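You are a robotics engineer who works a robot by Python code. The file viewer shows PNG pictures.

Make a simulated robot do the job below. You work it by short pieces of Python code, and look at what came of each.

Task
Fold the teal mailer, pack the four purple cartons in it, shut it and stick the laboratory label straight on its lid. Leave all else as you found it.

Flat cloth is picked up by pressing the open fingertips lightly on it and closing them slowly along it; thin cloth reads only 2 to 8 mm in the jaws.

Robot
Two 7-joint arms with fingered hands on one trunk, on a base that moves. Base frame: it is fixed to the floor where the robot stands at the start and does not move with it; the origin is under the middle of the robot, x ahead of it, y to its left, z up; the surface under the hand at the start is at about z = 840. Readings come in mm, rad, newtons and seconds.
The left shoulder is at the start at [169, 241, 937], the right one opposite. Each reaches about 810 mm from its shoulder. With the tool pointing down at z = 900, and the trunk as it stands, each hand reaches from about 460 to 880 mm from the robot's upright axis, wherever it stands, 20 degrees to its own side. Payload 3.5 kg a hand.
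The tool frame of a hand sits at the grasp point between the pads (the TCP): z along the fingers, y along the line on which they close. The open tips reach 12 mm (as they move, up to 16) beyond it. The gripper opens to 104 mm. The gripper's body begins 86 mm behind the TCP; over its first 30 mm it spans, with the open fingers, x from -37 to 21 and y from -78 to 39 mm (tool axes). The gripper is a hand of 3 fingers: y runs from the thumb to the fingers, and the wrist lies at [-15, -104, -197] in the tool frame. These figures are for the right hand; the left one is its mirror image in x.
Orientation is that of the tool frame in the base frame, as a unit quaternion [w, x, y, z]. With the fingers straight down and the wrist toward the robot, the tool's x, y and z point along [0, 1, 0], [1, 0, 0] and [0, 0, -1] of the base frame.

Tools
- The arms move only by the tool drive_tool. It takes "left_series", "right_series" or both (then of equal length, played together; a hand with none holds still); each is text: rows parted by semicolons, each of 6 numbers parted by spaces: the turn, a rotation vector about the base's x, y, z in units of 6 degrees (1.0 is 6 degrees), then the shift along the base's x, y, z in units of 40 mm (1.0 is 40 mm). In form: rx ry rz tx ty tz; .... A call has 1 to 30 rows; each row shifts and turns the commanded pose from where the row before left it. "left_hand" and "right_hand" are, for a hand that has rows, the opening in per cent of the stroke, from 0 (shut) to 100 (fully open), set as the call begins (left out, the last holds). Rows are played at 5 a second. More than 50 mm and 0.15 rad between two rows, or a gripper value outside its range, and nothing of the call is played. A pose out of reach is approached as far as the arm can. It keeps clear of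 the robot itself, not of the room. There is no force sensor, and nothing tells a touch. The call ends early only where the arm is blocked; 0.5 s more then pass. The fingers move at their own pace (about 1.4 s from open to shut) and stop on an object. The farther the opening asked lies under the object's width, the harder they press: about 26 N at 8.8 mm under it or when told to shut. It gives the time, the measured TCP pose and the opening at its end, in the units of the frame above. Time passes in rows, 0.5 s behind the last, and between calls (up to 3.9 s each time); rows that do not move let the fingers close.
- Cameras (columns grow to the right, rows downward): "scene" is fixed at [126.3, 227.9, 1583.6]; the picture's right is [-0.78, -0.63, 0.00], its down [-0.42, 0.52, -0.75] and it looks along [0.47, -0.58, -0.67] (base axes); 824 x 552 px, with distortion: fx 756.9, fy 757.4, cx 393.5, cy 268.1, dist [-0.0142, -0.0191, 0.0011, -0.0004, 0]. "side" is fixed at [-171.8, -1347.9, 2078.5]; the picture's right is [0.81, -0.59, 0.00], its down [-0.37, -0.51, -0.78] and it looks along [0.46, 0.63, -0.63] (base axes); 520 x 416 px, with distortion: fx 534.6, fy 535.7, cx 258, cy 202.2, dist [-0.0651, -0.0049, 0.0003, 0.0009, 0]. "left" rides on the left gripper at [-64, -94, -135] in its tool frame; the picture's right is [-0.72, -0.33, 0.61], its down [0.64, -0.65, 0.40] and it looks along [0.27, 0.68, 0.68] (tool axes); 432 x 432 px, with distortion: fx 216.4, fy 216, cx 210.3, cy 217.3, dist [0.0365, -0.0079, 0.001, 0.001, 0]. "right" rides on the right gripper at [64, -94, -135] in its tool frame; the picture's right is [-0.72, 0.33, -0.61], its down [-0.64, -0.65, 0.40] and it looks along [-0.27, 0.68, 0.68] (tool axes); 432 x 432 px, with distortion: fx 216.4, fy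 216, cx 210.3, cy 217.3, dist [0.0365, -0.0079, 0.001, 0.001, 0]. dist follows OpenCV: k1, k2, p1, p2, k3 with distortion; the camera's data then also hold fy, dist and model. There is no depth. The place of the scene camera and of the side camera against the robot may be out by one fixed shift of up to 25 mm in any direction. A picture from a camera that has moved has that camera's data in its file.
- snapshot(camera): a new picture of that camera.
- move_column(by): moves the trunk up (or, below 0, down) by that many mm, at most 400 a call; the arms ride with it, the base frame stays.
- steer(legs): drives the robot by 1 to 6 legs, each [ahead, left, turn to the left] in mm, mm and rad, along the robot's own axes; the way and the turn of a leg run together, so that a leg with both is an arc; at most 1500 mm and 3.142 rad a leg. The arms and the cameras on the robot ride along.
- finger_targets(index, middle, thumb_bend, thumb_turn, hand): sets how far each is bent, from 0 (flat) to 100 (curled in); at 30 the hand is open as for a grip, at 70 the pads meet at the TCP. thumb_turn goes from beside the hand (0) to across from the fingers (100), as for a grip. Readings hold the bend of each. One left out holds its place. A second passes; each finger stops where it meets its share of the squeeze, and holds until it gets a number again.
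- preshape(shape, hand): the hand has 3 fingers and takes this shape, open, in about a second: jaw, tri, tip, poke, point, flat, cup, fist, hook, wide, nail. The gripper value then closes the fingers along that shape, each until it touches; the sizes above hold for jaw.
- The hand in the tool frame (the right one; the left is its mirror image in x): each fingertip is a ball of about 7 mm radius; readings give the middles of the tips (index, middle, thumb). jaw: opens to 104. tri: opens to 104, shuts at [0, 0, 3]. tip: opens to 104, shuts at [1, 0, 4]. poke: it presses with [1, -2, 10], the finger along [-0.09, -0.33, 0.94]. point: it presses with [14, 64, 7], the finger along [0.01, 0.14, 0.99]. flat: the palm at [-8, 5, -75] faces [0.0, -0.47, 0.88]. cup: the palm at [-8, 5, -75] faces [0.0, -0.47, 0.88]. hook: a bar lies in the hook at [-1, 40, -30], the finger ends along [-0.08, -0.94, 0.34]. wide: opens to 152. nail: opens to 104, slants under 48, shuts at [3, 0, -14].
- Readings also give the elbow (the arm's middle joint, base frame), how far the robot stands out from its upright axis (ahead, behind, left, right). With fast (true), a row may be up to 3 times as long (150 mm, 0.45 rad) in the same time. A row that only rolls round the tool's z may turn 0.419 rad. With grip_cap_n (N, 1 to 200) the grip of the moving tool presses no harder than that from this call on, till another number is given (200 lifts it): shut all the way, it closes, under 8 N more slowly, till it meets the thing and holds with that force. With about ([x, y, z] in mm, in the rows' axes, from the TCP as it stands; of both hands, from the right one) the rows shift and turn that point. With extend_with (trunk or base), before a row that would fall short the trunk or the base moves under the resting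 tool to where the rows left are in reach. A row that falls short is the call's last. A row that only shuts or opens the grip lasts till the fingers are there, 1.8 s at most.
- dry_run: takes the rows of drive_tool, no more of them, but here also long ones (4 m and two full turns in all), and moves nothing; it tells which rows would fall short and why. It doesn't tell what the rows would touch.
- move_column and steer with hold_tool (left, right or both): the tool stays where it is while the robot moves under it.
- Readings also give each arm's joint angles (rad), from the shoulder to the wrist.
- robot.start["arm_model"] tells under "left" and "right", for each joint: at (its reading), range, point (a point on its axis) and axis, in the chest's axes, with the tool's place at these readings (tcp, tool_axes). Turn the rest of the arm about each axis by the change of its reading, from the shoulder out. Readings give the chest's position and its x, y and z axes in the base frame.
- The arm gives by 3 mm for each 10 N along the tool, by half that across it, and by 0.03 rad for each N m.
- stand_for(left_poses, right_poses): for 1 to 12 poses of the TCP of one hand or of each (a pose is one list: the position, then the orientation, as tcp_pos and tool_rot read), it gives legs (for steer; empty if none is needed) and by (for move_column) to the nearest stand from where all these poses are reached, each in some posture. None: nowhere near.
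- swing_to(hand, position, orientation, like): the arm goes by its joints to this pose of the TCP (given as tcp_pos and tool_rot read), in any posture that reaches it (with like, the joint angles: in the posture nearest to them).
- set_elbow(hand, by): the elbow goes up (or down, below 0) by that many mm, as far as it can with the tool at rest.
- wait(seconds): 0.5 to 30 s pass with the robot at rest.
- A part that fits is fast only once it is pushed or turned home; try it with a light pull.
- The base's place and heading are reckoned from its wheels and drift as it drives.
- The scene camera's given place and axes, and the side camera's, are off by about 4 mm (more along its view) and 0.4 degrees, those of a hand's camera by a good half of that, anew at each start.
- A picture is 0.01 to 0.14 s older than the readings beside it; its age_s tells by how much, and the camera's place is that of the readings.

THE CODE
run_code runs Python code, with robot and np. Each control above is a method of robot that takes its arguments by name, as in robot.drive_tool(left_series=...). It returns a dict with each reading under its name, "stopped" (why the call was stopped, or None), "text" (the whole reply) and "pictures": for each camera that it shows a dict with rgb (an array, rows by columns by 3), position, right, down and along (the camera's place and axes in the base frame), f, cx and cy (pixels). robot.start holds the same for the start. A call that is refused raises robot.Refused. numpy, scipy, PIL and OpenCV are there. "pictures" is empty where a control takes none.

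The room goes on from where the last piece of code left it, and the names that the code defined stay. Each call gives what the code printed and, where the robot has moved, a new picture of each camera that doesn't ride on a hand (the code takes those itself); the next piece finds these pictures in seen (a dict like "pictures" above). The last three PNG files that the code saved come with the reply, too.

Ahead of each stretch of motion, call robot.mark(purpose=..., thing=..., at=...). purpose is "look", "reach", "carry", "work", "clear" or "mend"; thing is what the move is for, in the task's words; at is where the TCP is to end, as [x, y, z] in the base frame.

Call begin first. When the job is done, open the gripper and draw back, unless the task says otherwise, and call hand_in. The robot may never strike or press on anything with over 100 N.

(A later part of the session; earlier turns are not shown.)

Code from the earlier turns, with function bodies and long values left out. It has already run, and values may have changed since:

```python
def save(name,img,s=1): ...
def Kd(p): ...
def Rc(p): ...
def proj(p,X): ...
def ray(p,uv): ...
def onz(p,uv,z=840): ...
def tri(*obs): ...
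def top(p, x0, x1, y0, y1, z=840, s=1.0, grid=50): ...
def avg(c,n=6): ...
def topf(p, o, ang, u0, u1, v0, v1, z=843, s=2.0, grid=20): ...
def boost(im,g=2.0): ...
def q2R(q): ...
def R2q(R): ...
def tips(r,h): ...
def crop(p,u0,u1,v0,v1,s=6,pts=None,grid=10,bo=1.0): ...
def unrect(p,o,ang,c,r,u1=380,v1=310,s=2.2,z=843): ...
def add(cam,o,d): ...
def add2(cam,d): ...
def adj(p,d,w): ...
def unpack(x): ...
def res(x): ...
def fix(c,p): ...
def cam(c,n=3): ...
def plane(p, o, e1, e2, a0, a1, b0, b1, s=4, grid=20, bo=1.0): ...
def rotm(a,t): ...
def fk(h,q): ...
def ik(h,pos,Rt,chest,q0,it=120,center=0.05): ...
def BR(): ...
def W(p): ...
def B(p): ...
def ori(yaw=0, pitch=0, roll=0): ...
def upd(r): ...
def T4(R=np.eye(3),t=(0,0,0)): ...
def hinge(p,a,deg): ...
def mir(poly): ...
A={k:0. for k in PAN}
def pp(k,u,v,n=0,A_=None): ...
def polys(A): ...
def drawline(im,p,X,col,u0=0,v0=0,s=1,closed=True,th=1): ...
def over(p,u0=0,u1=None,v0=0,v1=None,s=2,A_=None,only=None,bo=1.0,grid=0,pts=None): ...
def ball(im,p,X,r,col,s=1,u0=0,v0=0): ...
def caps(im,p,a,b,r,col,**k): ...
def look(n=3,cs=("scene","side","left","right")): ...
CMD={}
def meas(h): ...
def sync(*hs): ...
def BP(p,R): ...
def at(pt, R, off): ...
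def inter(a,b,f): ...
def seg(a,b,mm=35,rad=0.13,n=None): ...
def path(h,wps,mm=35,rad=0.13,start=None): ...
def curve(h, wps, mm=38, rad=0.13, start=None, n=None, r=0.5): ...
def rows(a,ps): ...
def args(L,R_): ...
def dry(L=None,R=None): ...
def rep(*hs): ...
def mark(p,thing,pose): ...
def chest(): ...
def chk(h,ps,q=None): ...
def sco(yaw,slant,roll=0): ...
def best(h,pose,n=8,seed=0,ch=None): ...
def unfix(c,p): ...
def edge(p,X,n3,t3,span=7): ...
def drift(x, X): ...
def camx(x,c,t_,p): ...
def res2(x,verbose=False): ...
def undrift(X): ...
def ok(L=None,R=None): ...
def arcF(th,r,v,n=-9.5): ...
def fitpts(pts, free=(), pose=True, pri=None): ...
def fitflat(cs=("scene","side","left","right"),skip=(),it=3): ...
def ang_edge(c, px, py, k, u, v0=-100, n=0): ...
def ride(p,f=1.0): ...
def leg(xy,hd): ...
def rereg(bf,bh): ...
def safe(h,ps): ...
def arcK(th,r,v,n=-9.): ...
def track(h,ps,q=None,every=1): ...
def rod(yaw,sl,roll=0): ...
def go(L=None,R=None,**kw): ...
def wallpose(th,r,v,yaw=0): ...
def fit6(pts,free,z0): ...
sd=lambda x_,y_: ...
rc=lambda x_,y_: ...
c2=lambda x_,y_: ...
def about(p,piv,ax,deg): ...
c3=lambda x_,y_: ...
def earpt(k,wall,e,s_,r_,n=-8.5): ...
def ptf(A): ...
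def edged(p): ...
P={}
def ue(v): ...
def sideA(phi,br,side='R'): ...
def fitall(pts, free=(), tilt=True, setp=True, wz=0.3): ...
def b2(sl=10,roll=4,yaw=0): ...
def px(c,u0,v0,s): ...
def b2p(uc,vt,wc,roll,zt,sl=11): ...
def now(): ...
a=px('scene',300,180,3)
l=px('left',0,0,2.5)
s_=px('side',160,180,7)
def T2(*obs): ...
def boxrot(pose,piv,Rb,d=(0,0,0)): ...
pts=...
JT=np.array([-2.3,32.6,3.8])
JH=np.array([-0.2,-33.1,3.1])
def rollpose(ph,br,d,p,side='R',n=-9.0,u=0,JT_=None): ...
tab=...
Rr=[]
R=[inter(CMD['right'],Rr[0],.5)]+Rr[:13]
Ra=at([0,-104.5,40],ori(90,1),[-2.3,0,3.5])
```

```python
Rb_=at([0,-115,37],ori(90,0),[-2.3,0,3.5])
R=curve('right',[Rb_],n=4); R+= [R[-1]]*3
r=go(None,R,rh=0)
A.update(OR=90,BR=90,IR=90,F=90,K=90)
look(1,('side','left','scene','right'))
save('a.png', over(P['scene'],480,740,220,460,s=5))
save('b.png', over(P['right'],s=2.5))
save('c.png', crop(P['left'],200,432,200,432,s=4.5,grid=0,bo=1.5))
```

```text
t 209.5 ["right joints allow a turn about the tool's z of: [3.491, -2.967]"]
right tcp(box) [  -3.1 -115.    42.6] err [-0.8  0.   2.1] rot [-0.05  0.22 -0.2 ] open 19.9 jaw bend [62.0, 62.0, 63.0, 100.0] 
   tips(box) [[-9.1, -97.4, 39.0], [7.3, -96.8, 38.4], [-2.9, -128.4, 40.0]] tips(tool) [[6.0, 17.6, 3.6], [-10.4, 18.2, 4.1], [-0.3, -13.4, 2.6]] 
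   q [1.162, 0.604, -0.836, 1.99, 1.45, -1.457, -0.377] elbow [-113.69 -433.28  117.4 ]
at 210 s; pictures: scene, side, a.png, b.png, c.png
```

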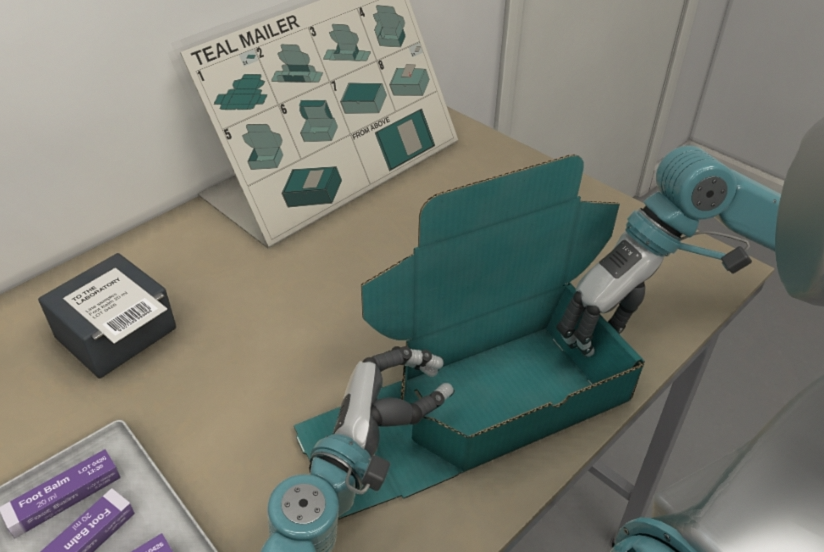

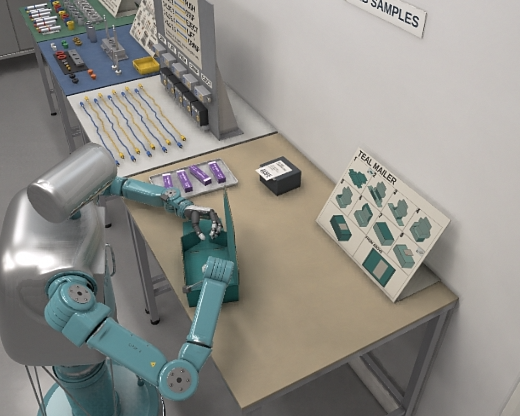

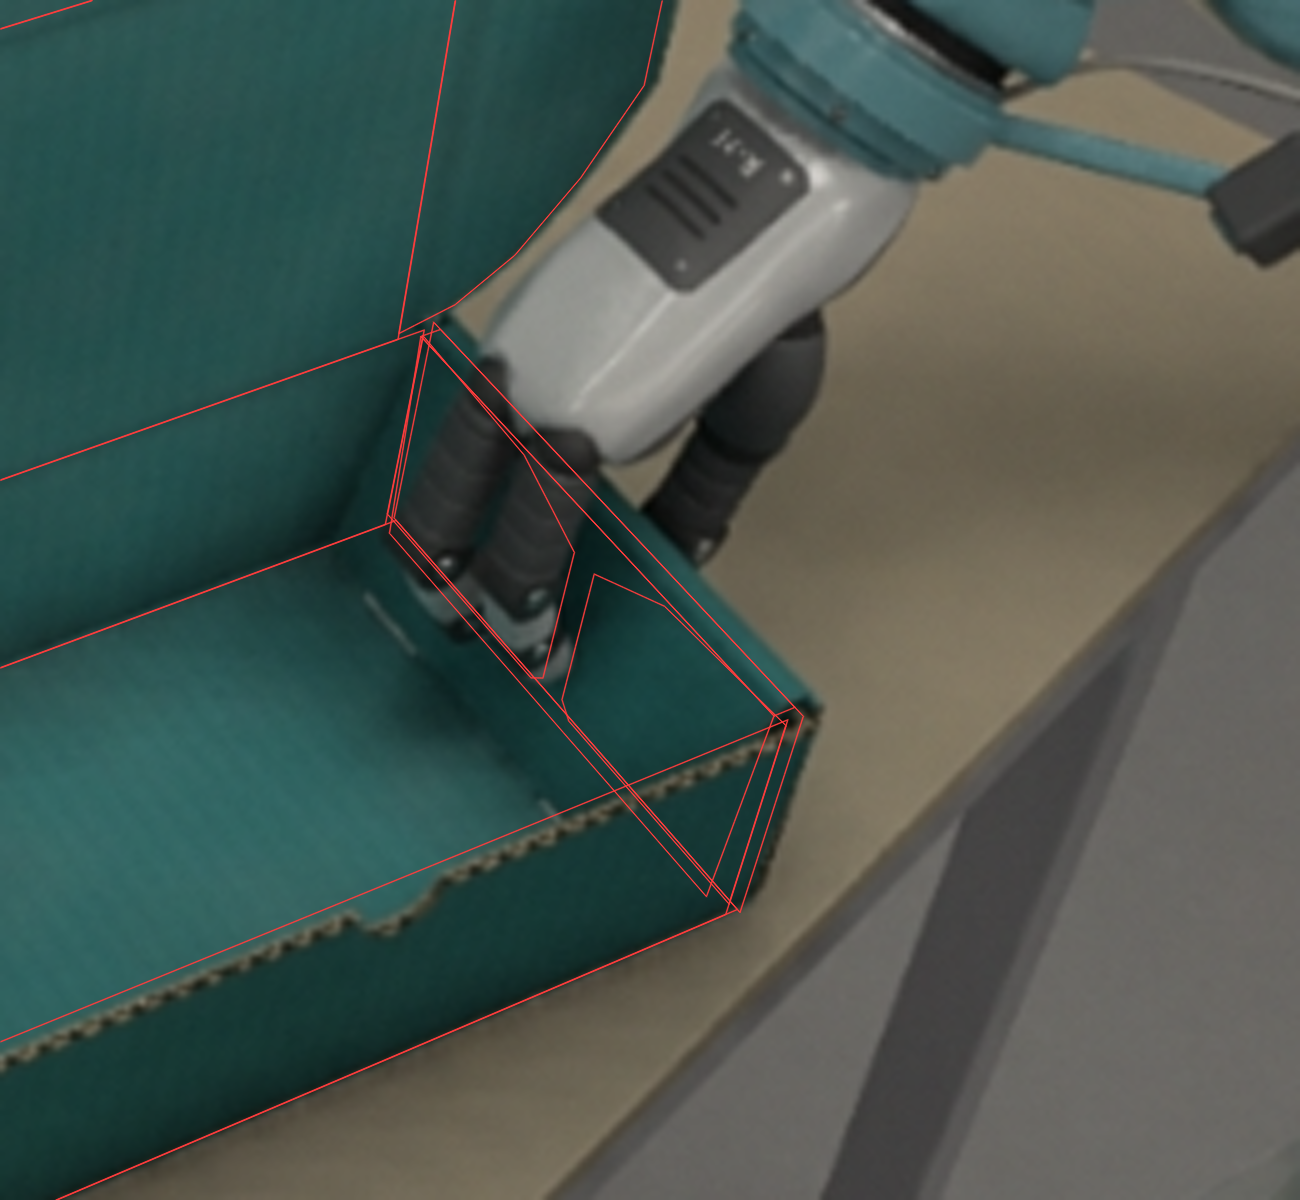

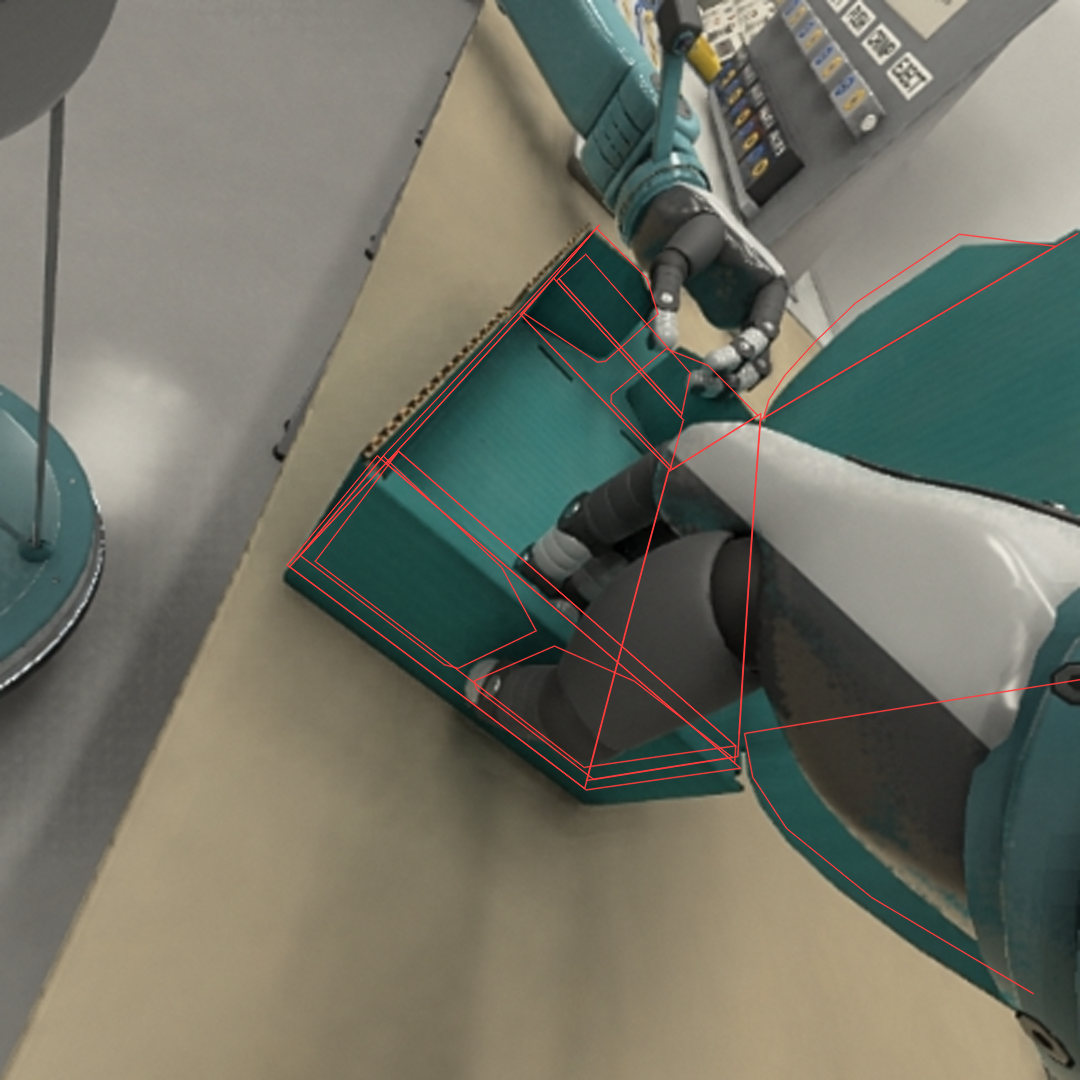

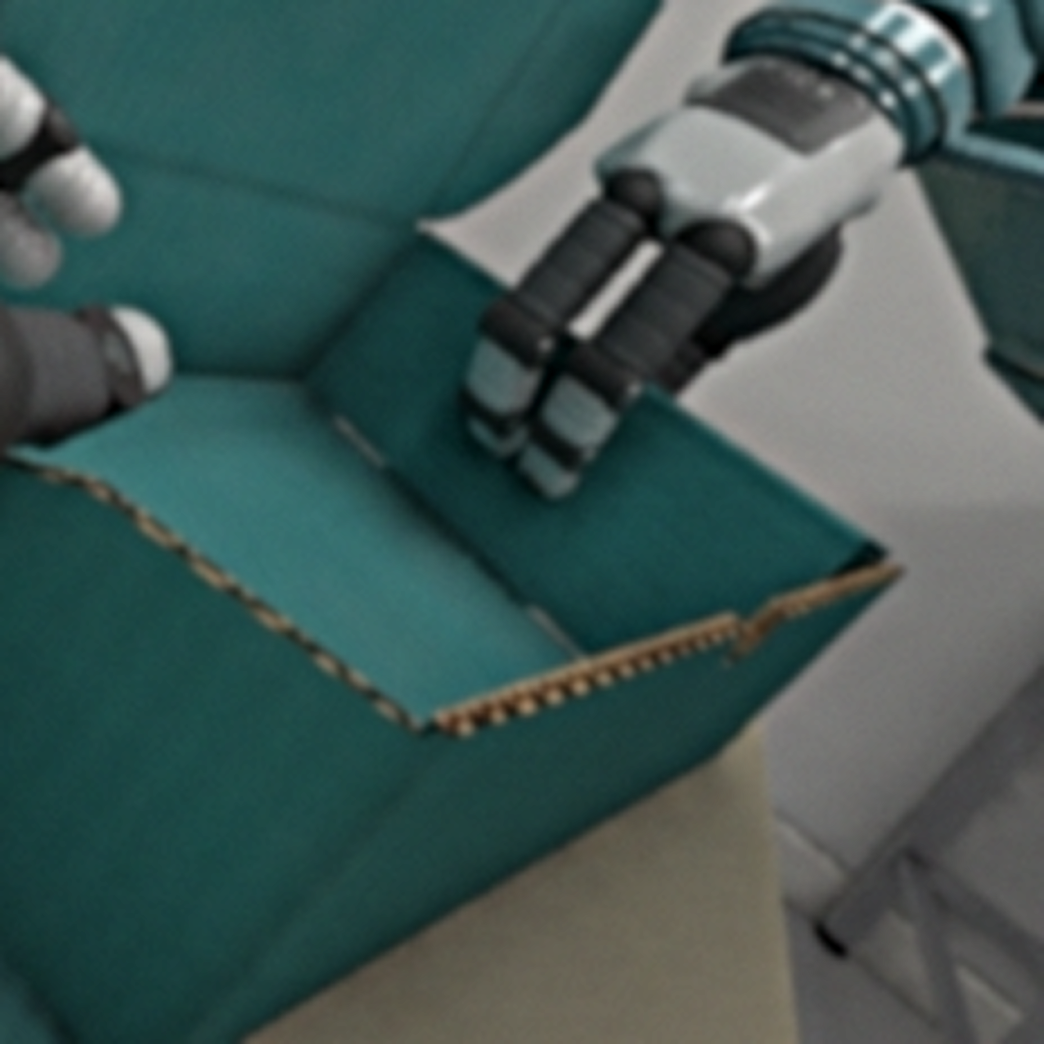

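```python
r=upd(robot.wait(seconds=0.6)); print(r['text']); rep()
look(3,('side','left','scene','right'))
save('a.png', crop(P['scene'],520,670,260,420,s=7,bo=1.8,grid=10))
save('b.png', over(P['right'],s=2.5))
save('c.png', crop(P['left'],240,420,220,390,s=6,grid=10,bo=1.8))
```

```text
t: 210.1
left_tcp_pos: [427.9, -236.1, 910.8]
left_tool_rot: [0.407, 0.711, 0.325, -0.472]
left_opening: 15.3
left_shape: wide
left_bend: [63.0, 63.0, 64.0, 100.0]
left_fingertips: [[-6.4, 14.4, 4.0], [11.6, 14.8, 4.4], [0.3, -15.6, 2.7]]
left_joint angles: [0.281, 0.988, -0.396, 2.063, 2.381, -0.347, -0.26]
left_elbow: [263.4, 214.9, 925.9]
right_tcp_pos: [319.4, -425.7, 882.4]
right_tool_rot: [-0.002, 0.229, 0.973, 0.001]
right_opening: 19.8
right_shape: jaw
right_bend: [63.0, 62.0, 64.0, 100.0]
right_fingertips: [[6.0, 17.6, 3.6], [-10.6, 17.7, 2.8], [1.0, -13.1, 1.4]]
right_joint angles: [1.161, 0.604, -0.836, 1.99, 1.45, -1.456, -0.379]
right_elbow: [79.3, -662.2, 957.4]
trunk travel left (down, up): [-197.0, 557.0]
robot x, y, heading: [-55.3, -174.4, -0.42]
stands out: [527.0, 240.0, 564.0, 468.0]
chest position: [15.0, -206.9, 1103.4]
chest axes: [[0.8907, -0.3955, -0.2242], [0.4058, 0.914, -0.0001], [0.205, -0.0909, 0.9745]]
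left tcp(box) [ 10.17 103.13  70.8 ] err [-0.93  1.8  -0.45] rot [ 0.02 -0.29 -0.25] open 15.3 wide bend [63.0, 63.0, 64.0, 100.0] 
   tips(box) [[22.4, 97.3, 79.8], [27.7, 100.9, 63.0], [-4.7, 101.1, 65.7]] tips(tool) [[-6.4, 14.4, 4.0], [11.6, 14.8, 4.4], [0.3, -15.6, 2.7]] 
   q [0.281, 0.988, -0.396, 2.063, 2.381, -0.347, -0.26] elbow [-337.04  434.66   85.9 ]
right tcp(box) [  -3.15 -114.91   42.4 ] err [-0.85  0.09  1.9 ] rot [ 0.06  0.25 -0.2 ] open 19.8 jaw bend [63.0, 62.0, 64.0, 100.0] 
   tips(box) [[-9.1, -97.3, 38.8], [7.5, -97.2, 39.6], [-4.2, -128.0, 41.0]] tips(tool) [[6.0, 17.6, 3.6], [-10.6, 17.7, 2.8], [1.0, -13.1, 1.4]] 
   q [1.161, 0.604, -0.836, 1.99, 1.45, -1.456, -0.379] elbow [-113.69 -433.28  117.4 ]
at 210 s; pictures: scene, side, a.png, b.png, c.png
```

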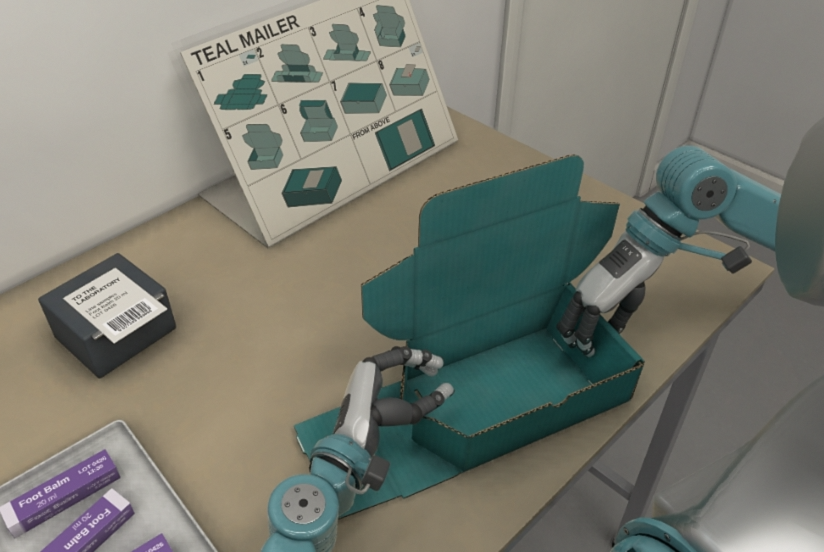

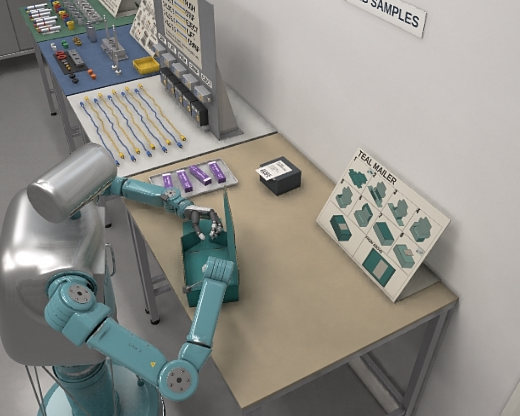

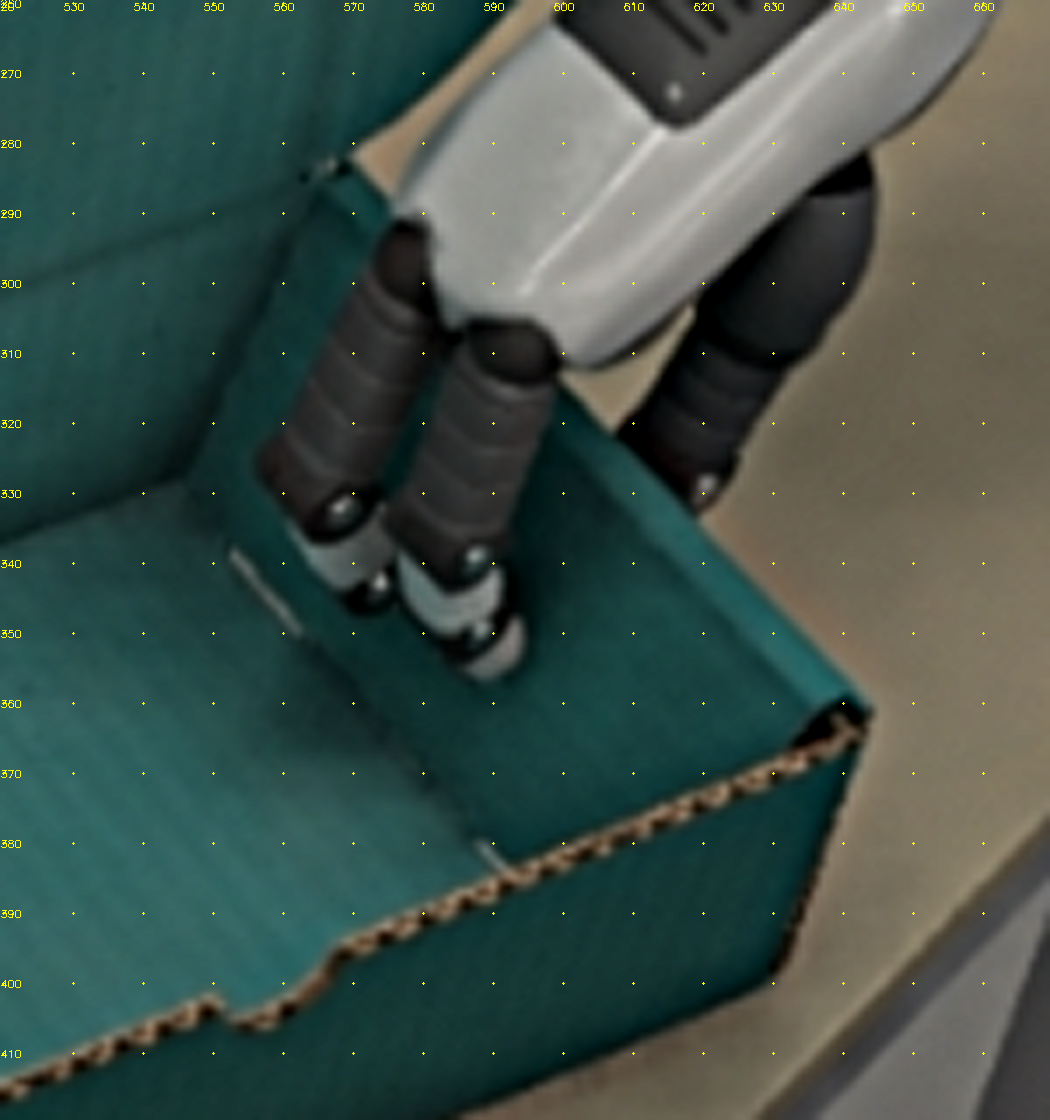

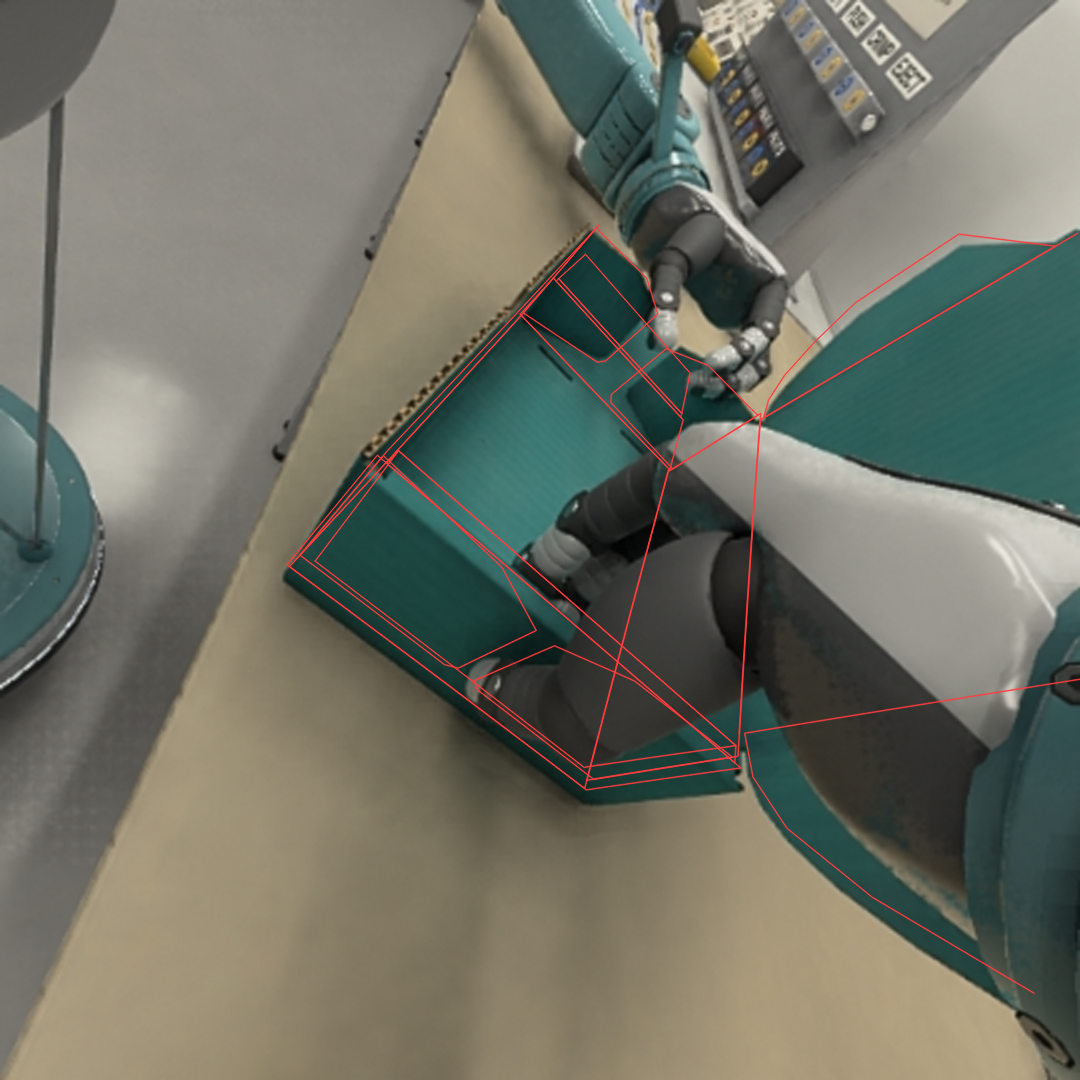

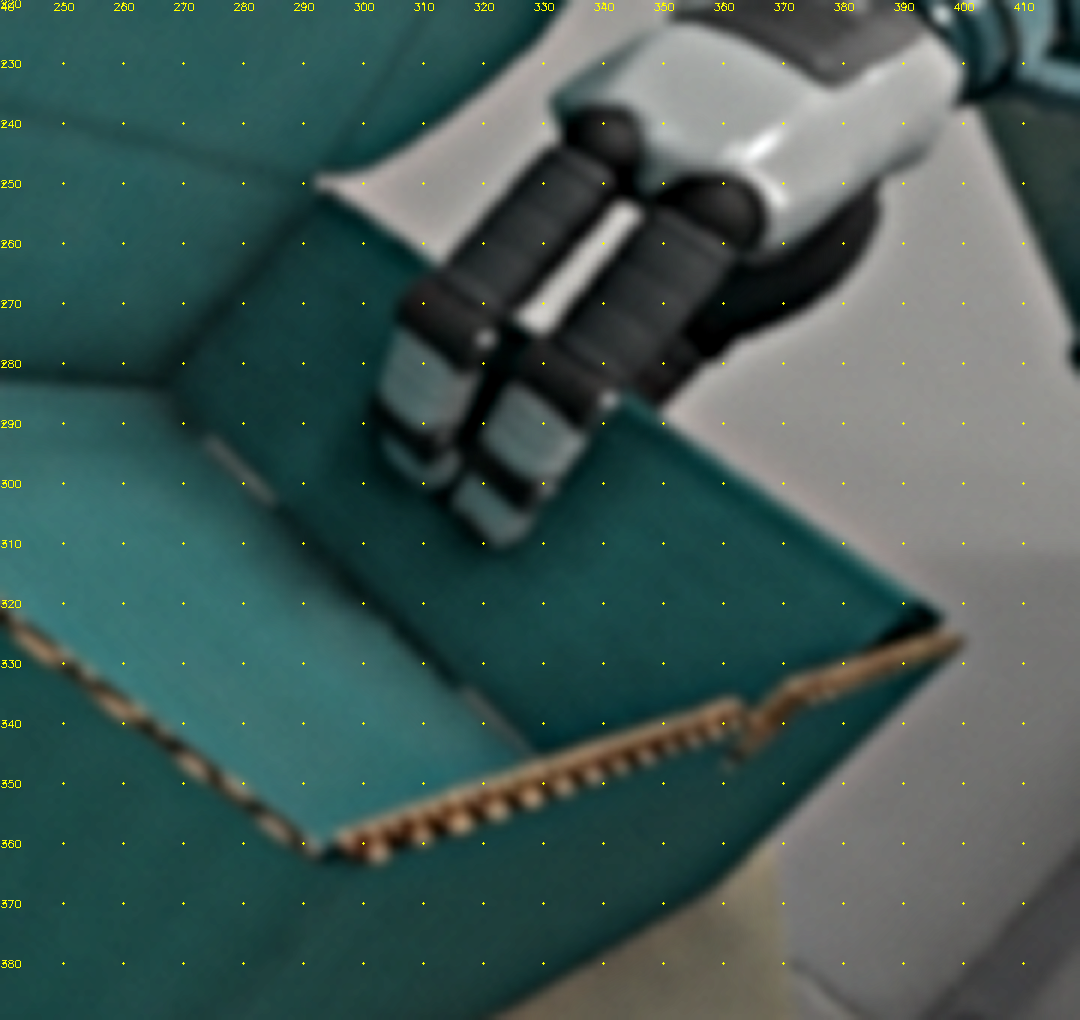

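```python
def T3(*obs):
    X=tri(*[(P[o[0]],o[1:]) for o in obs]); return (B(X[0]).round(1),X[1:]) if isinstance(X,tuple) else B(X).round(1)
pts=[('scene','F',-143,-114,0,642,363.5),('left','F',-143,-114,0,399.5,326),('left','F',-143,114,0,294,361),('right','OR',-73,-117.5,-1.5,284/2.5-.5,579/2.5-.5),('right','OR',73,-117.5,-1.5,586/2.5-.5,804/2.5-.5),('right','OR',73,-189,-1.5,742/2.5-.5,790/2.5-.5),('scene','OR',-73,-189,-1.5,644,361),('scene','OR',-73,-117.5,-1.5,630,400),('right','F',-143,114,0,590/2.5-.5,226/2.5-.5),('scene','K',143,-114,0,565,283.5),('left','K',143,-114,1.5,293,250)]
z=fitall(pts,free=('F','K','OR'),tilt=False,setp=True)
print('corner',T3(('scene',546,328.5),('left',267,283)))
print('tab a',T3(('scene',552.5,338),('left',274,292)))
print('tab b',T3(('scene',562.5,350),('left',285,303)))
print('tab c',T3(('scene',588.5,380),('left',316.5,334)))
for uv in ((546,328.5),(552.5,338),(562.5,350),(588.5,380)): print(B(onz(P['scene'],uv,843.5)).round(1))
rep('right')
save('a.png', crop(P['right'],110,310,170,330,s=6,bo=1.8,grid=10))
save('b.png', crop(P['scene'],625,655,350,380,s=24,bo=1.3,grid=5))
```

```text
d [ 2.  -3.6 -0. ] yaw/pitch/roll [-0.1 -0.  -0. ] {'F': 85.0, 'K': 88.7, 'OR': 89.0}
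res [('scF', [-0.2, 1.8]), ('riF', [0.6, -2.1])]
{'O': array([ 373.28, -328.14,  840.  ]), 'ang': np.float64(-0.4612275309029348)}
corner (array([ 65.8, -88.8,   8.5]), ([1.0412419858310988, 1.0412419858311504],))
tab a (array([ 48.7, -88.5,   6.2]), ([0.20583022389684544, 0.2058302238968319],))
tab b (array([ 25.8, -88.4,   6. ]), ([0.12313719072093504, 0.12313719072075036],))
tab c (array([-28. , -89.9,   4.9]), ([0.597248933897681, 0.597248933897634],))
[ 68.3 -92.1   3.5]
[ 50.4 -90.2   3.5]
[ 27.3 -90.    3.5]
[-27.8 -90.6   3.5]
right tcp(box) [  -4.83 -111.35   42.4 ] err [-0.85  0.09  1.9 ] rot [ 0.06  0.25 -0.2 ] open 19.8 jaw bend [63.0, 62.0, 64.0, 100.0] 
   tips(box) [[-10.8, -93.7, 38.8], [5.8, -93.7, 39.6], [-5.8, -124.4, 41.0]] tips(tool) [[6.0, 17.6, 3.6], [-10.6, 17.7, 2.8], [1.0, -13.1, 1.4]] 
   q [1.161, 0.604, -0.836, 1.99, 1.45, -1.456, -0.379] elbow [-114.58 -429.99  117.4 ]
at 210 s; pictures: a.png, b.png
```

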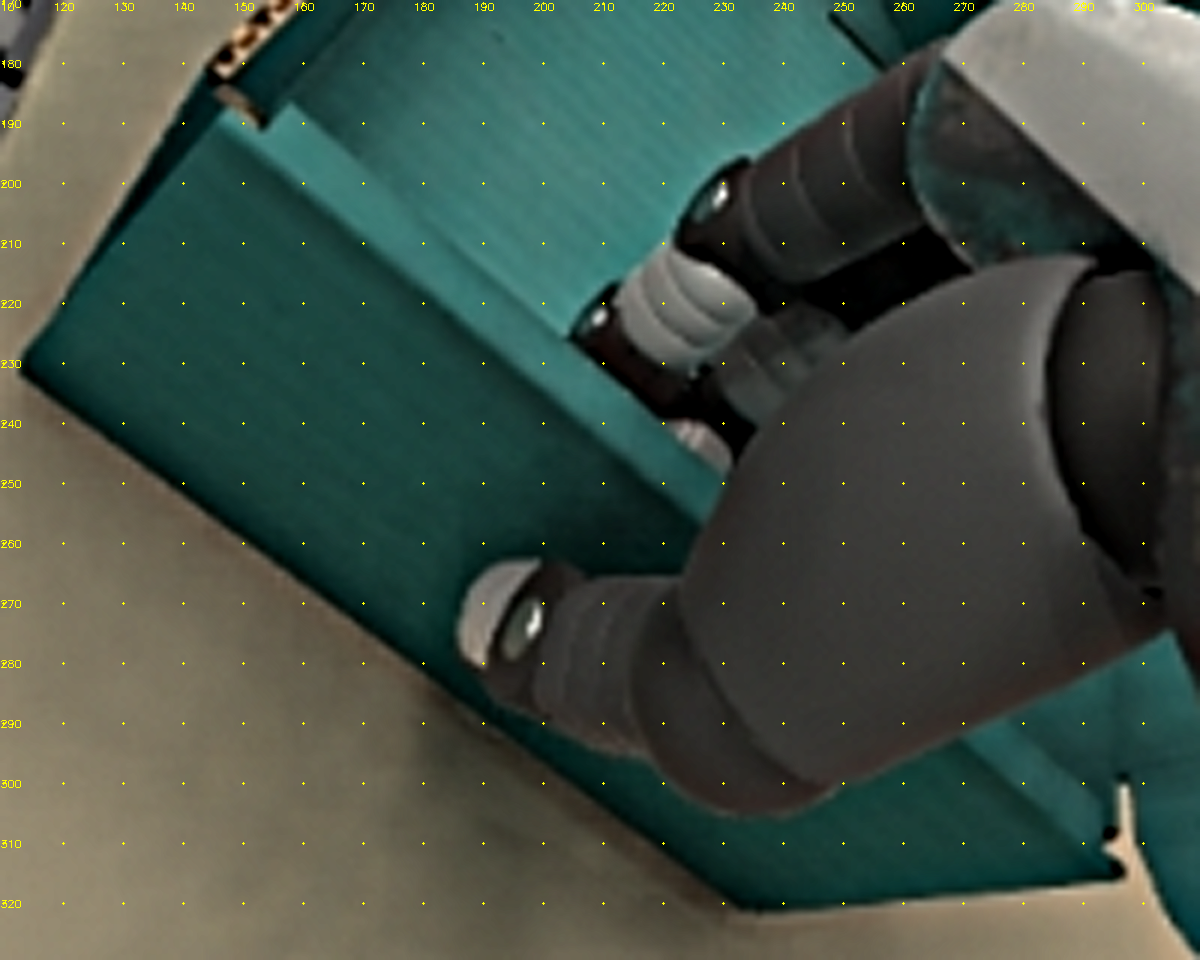

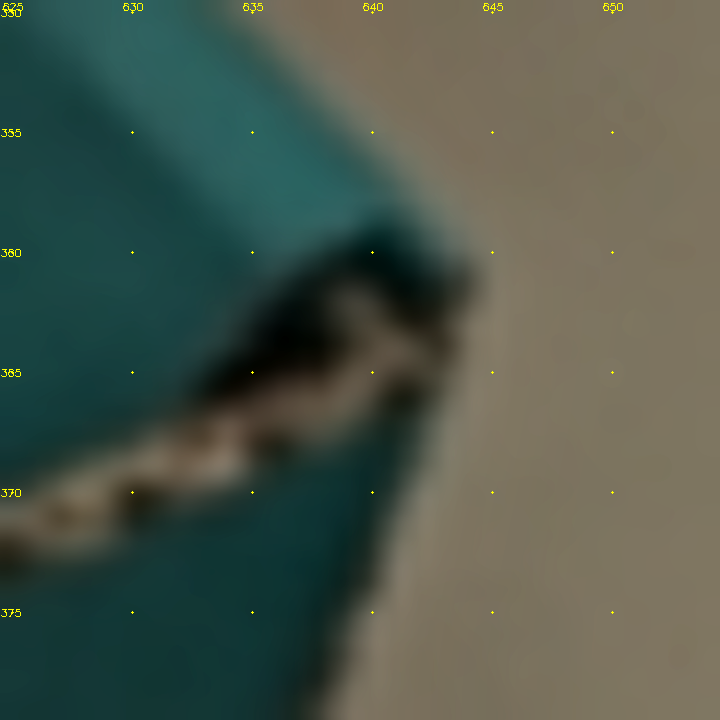

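```python
R1=at([-1,-105.5,17],ori(90,0),[-2.3,0,3.5])
R=[inter(CMD['right'],at([-1,-106.5,37],ori(90,0),[-2.3,0,3.5]),t) for t in (.5,1)]
R+=curve('right',[R1],n=3,start=R[-1])
go(None,R,rh=30)
R2=at([-1,-112,18.5],ori(90,0),[-2.3,0,3.5])
R=curve('right',[R2],n=5); R+= [R[-1]]*3
r=go(None,R,rh=0)
look(2,('left','scene','right'))
save('a.png', crop(P['scene'],520,670,260,420,s=7,bo=1.8,grid=10))
save('b.png', over(P['right'],s=2.5))
save('c.png', crop(P['left'],240,420,220,390,s=6,grid=10,bo=1.8))
```

```text
t 211.6 ["right joints allow a turn about the tool's z of: [2.793, -2.967]"]
right tcp(box) [  -3.16 -107.73   20.6 ] err [ 0.14 -2.23  0.1 ] rot [-0.08  0.33  0.08] open 33.3 jaw bend [57.0, 57.0, 58.0, 100.0] 
   tips(box) [[-9.1, -84.0, 16.3], [8.7, -82.3, 16.2], [-3.6, -128.4, 19.4]] tips(tool) [[5.9, 23.7, 4.3], [-11.9, 25.4, 4.3], [0.5, -20.7, 1.2]] 
   q [1.124, 0.595, -0.862, 1.976, 1.408, -1.424, -0.401] elbow [-121.97 -431.54  110.9 ]
t 213.6 ["right joints allow a turn about the tool's z of: [2.793, -2.967]"]
right tcp(box) [  -3.89 -114.12   20.8 ] err [-0.59 -2.12 -1.2 ] rot [ 0.01  0.47 -0.06] open 12.5 jaw bend [68.0, 67.0, 67.0, 100.0] 
   tips(box) [[-12.2, -101.9, 18.1], [6.7, -101.8, 19.1], [-4.4, -120.8, 19.6]] tips(tool) [[8.3, 12.2, 2.8], [-10.6, 12.3, 1.6], [0.5, -6.7, 1.2]] 
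   q [1.133, 0.625, -0.871, 1.984, 1.429, -1.408, -0.408] elbow [-122.44 -440.71  117.4 ]
at 214 s; pictures: scene, side, a.png, b.png, c.png
```

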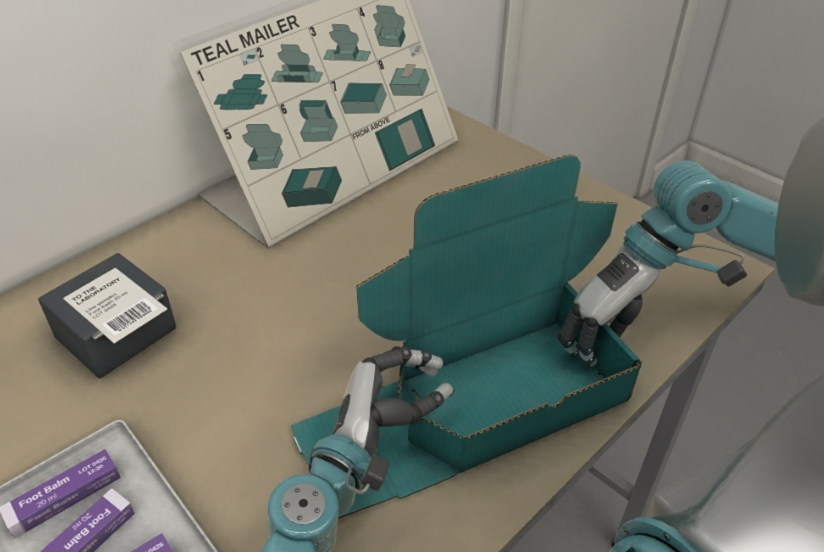

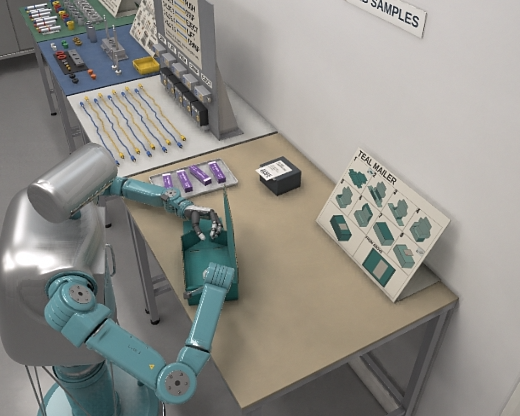

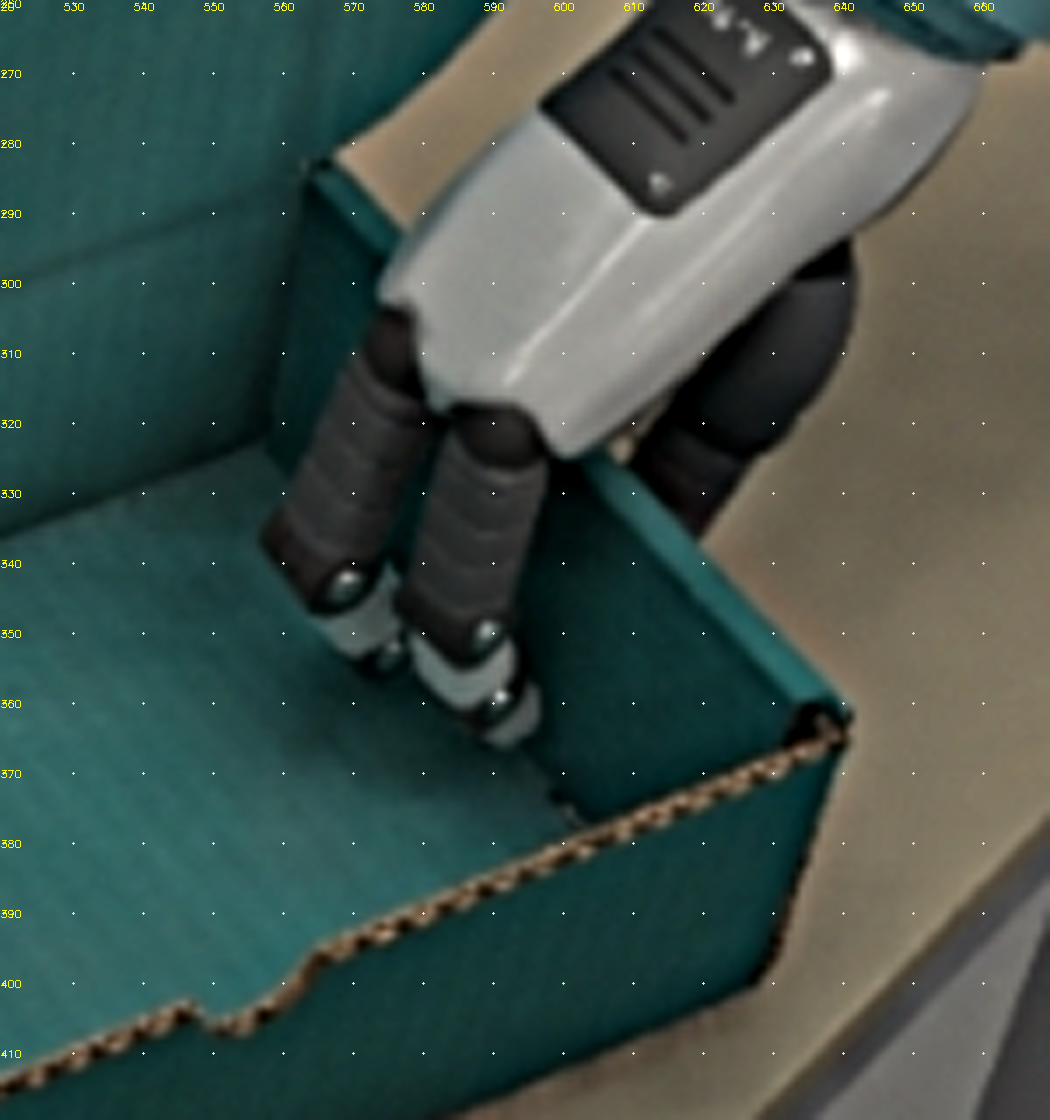

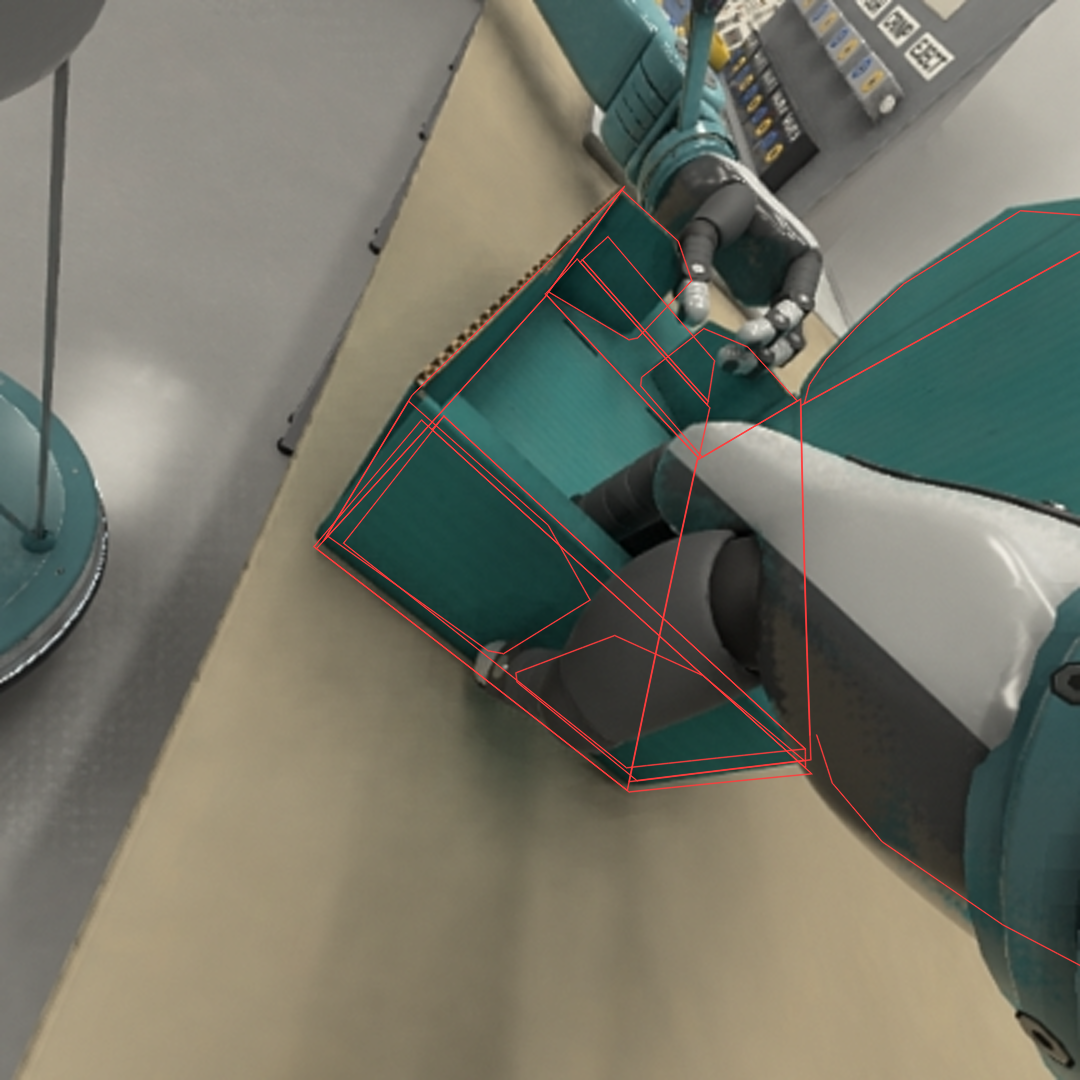

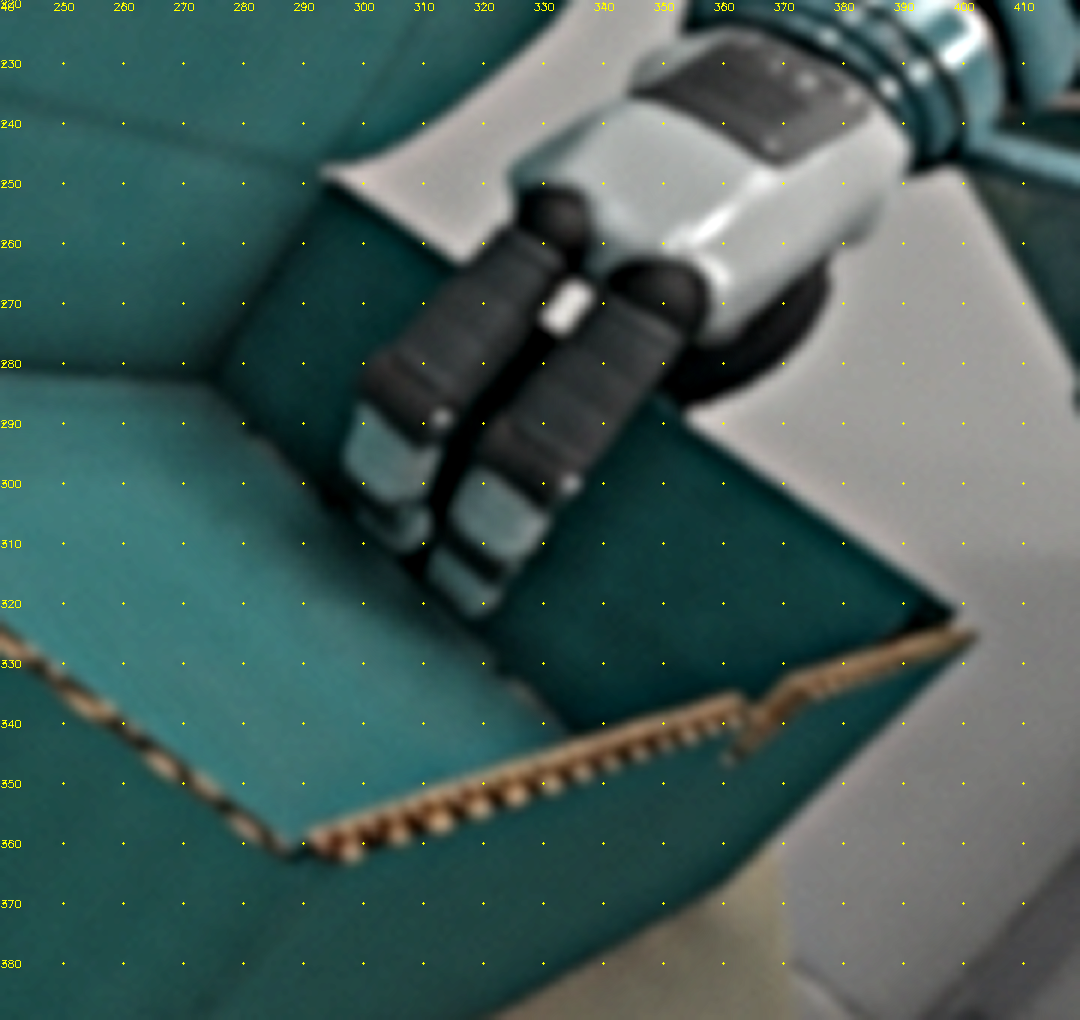

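```python
print(r['text'][-600:]); print([k for k in r.keys()])
r=upd(robot.wait(seconds=0.5)); print([l_ for l_ in r['text'].split('\n') if not l_.startswith(('left_','chest','trunk','robot','stands'))])
look(8,('left','scene'))
save('a.png', crop(P['scene'],575,645,345,405,s=16,bo=2.0,grid=5))
save('c.png', crop(P['left'],265,345,275,350,s=13,grid=5,bo=2.0))
```

```text
9, 0.973, 0.001]
right_opening: 12.5
right_shape: jaw
right_bend: [68.0, 67.0, 67.0, 100.0]
right_fingertips: [[8.3, 12.2, 2.8], [-10.6, 12.3, 1.6], [0.5, -6.7, 1.2]]
right_joint angles: [1.133, 0.625, -0.871, 1.984, 1.429, -1.408, -0.408]
right_elbow: [67.5, -668.3, 957.4]
right joints allow a turn about the tool's z of: [2.793, -2.967]
trunk travel left (down, up): [-197.0, 557.0]
robot x, y, heading: [-55.3, -174.4, -0.42]
stands out: [527.0, 240.0, 564.0, 473.0]
chest position: [15.3, -207.1, 1103.2]
chest axes: [[0.8906, -0.3955, -0.2247], [0.4058, 0.9139, 0.0], [0.2054, -0.0912, 0.9744]]
['stopped', 'text', 't', 'left_tcp_pos', 'left_tool_rot', 'left_opening', 'left_shape', 'left_bend', 'left_fingertips', 'left_joint angles', 'left_elbow', 'right_tcp_pos', 'right_tool_rot', 'right_opening', 'right_shape', 'right_bend', 'right_fingertips', 'right_joint angles', 'right_elbow', "right joints allow a turn about the tool's z of", 'trunk travel left (down, up)', 'robot x, y, heading', 'stands out', 'chest position', 'chest axes', 'pictures']
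['t: 214.1', 'right_tcp_pos: [319.0, -428.6, 860.8]', 'right_tool_rot: [-0.004, 0.229, 0.973, 0.001]', 'right_opening: 12.5', 'right_shape: jaw', 'right_bend: [68.0, 67.0, 67.0, 100.0]', 'right_fingertips: [[8.8, 10.7, 3.7], [-10.6, 12.3, 1.6], [0.5, -6.7, 1.2]]', 'right_joint angles: [1.131, 0.625, -0.871, 1.984, 1.429, -1.408, -0.408]', 'right_elbow: [67.5, -668.3, 957.4]']
at 214 s; pictures: scene, side, a.png, c.png
```

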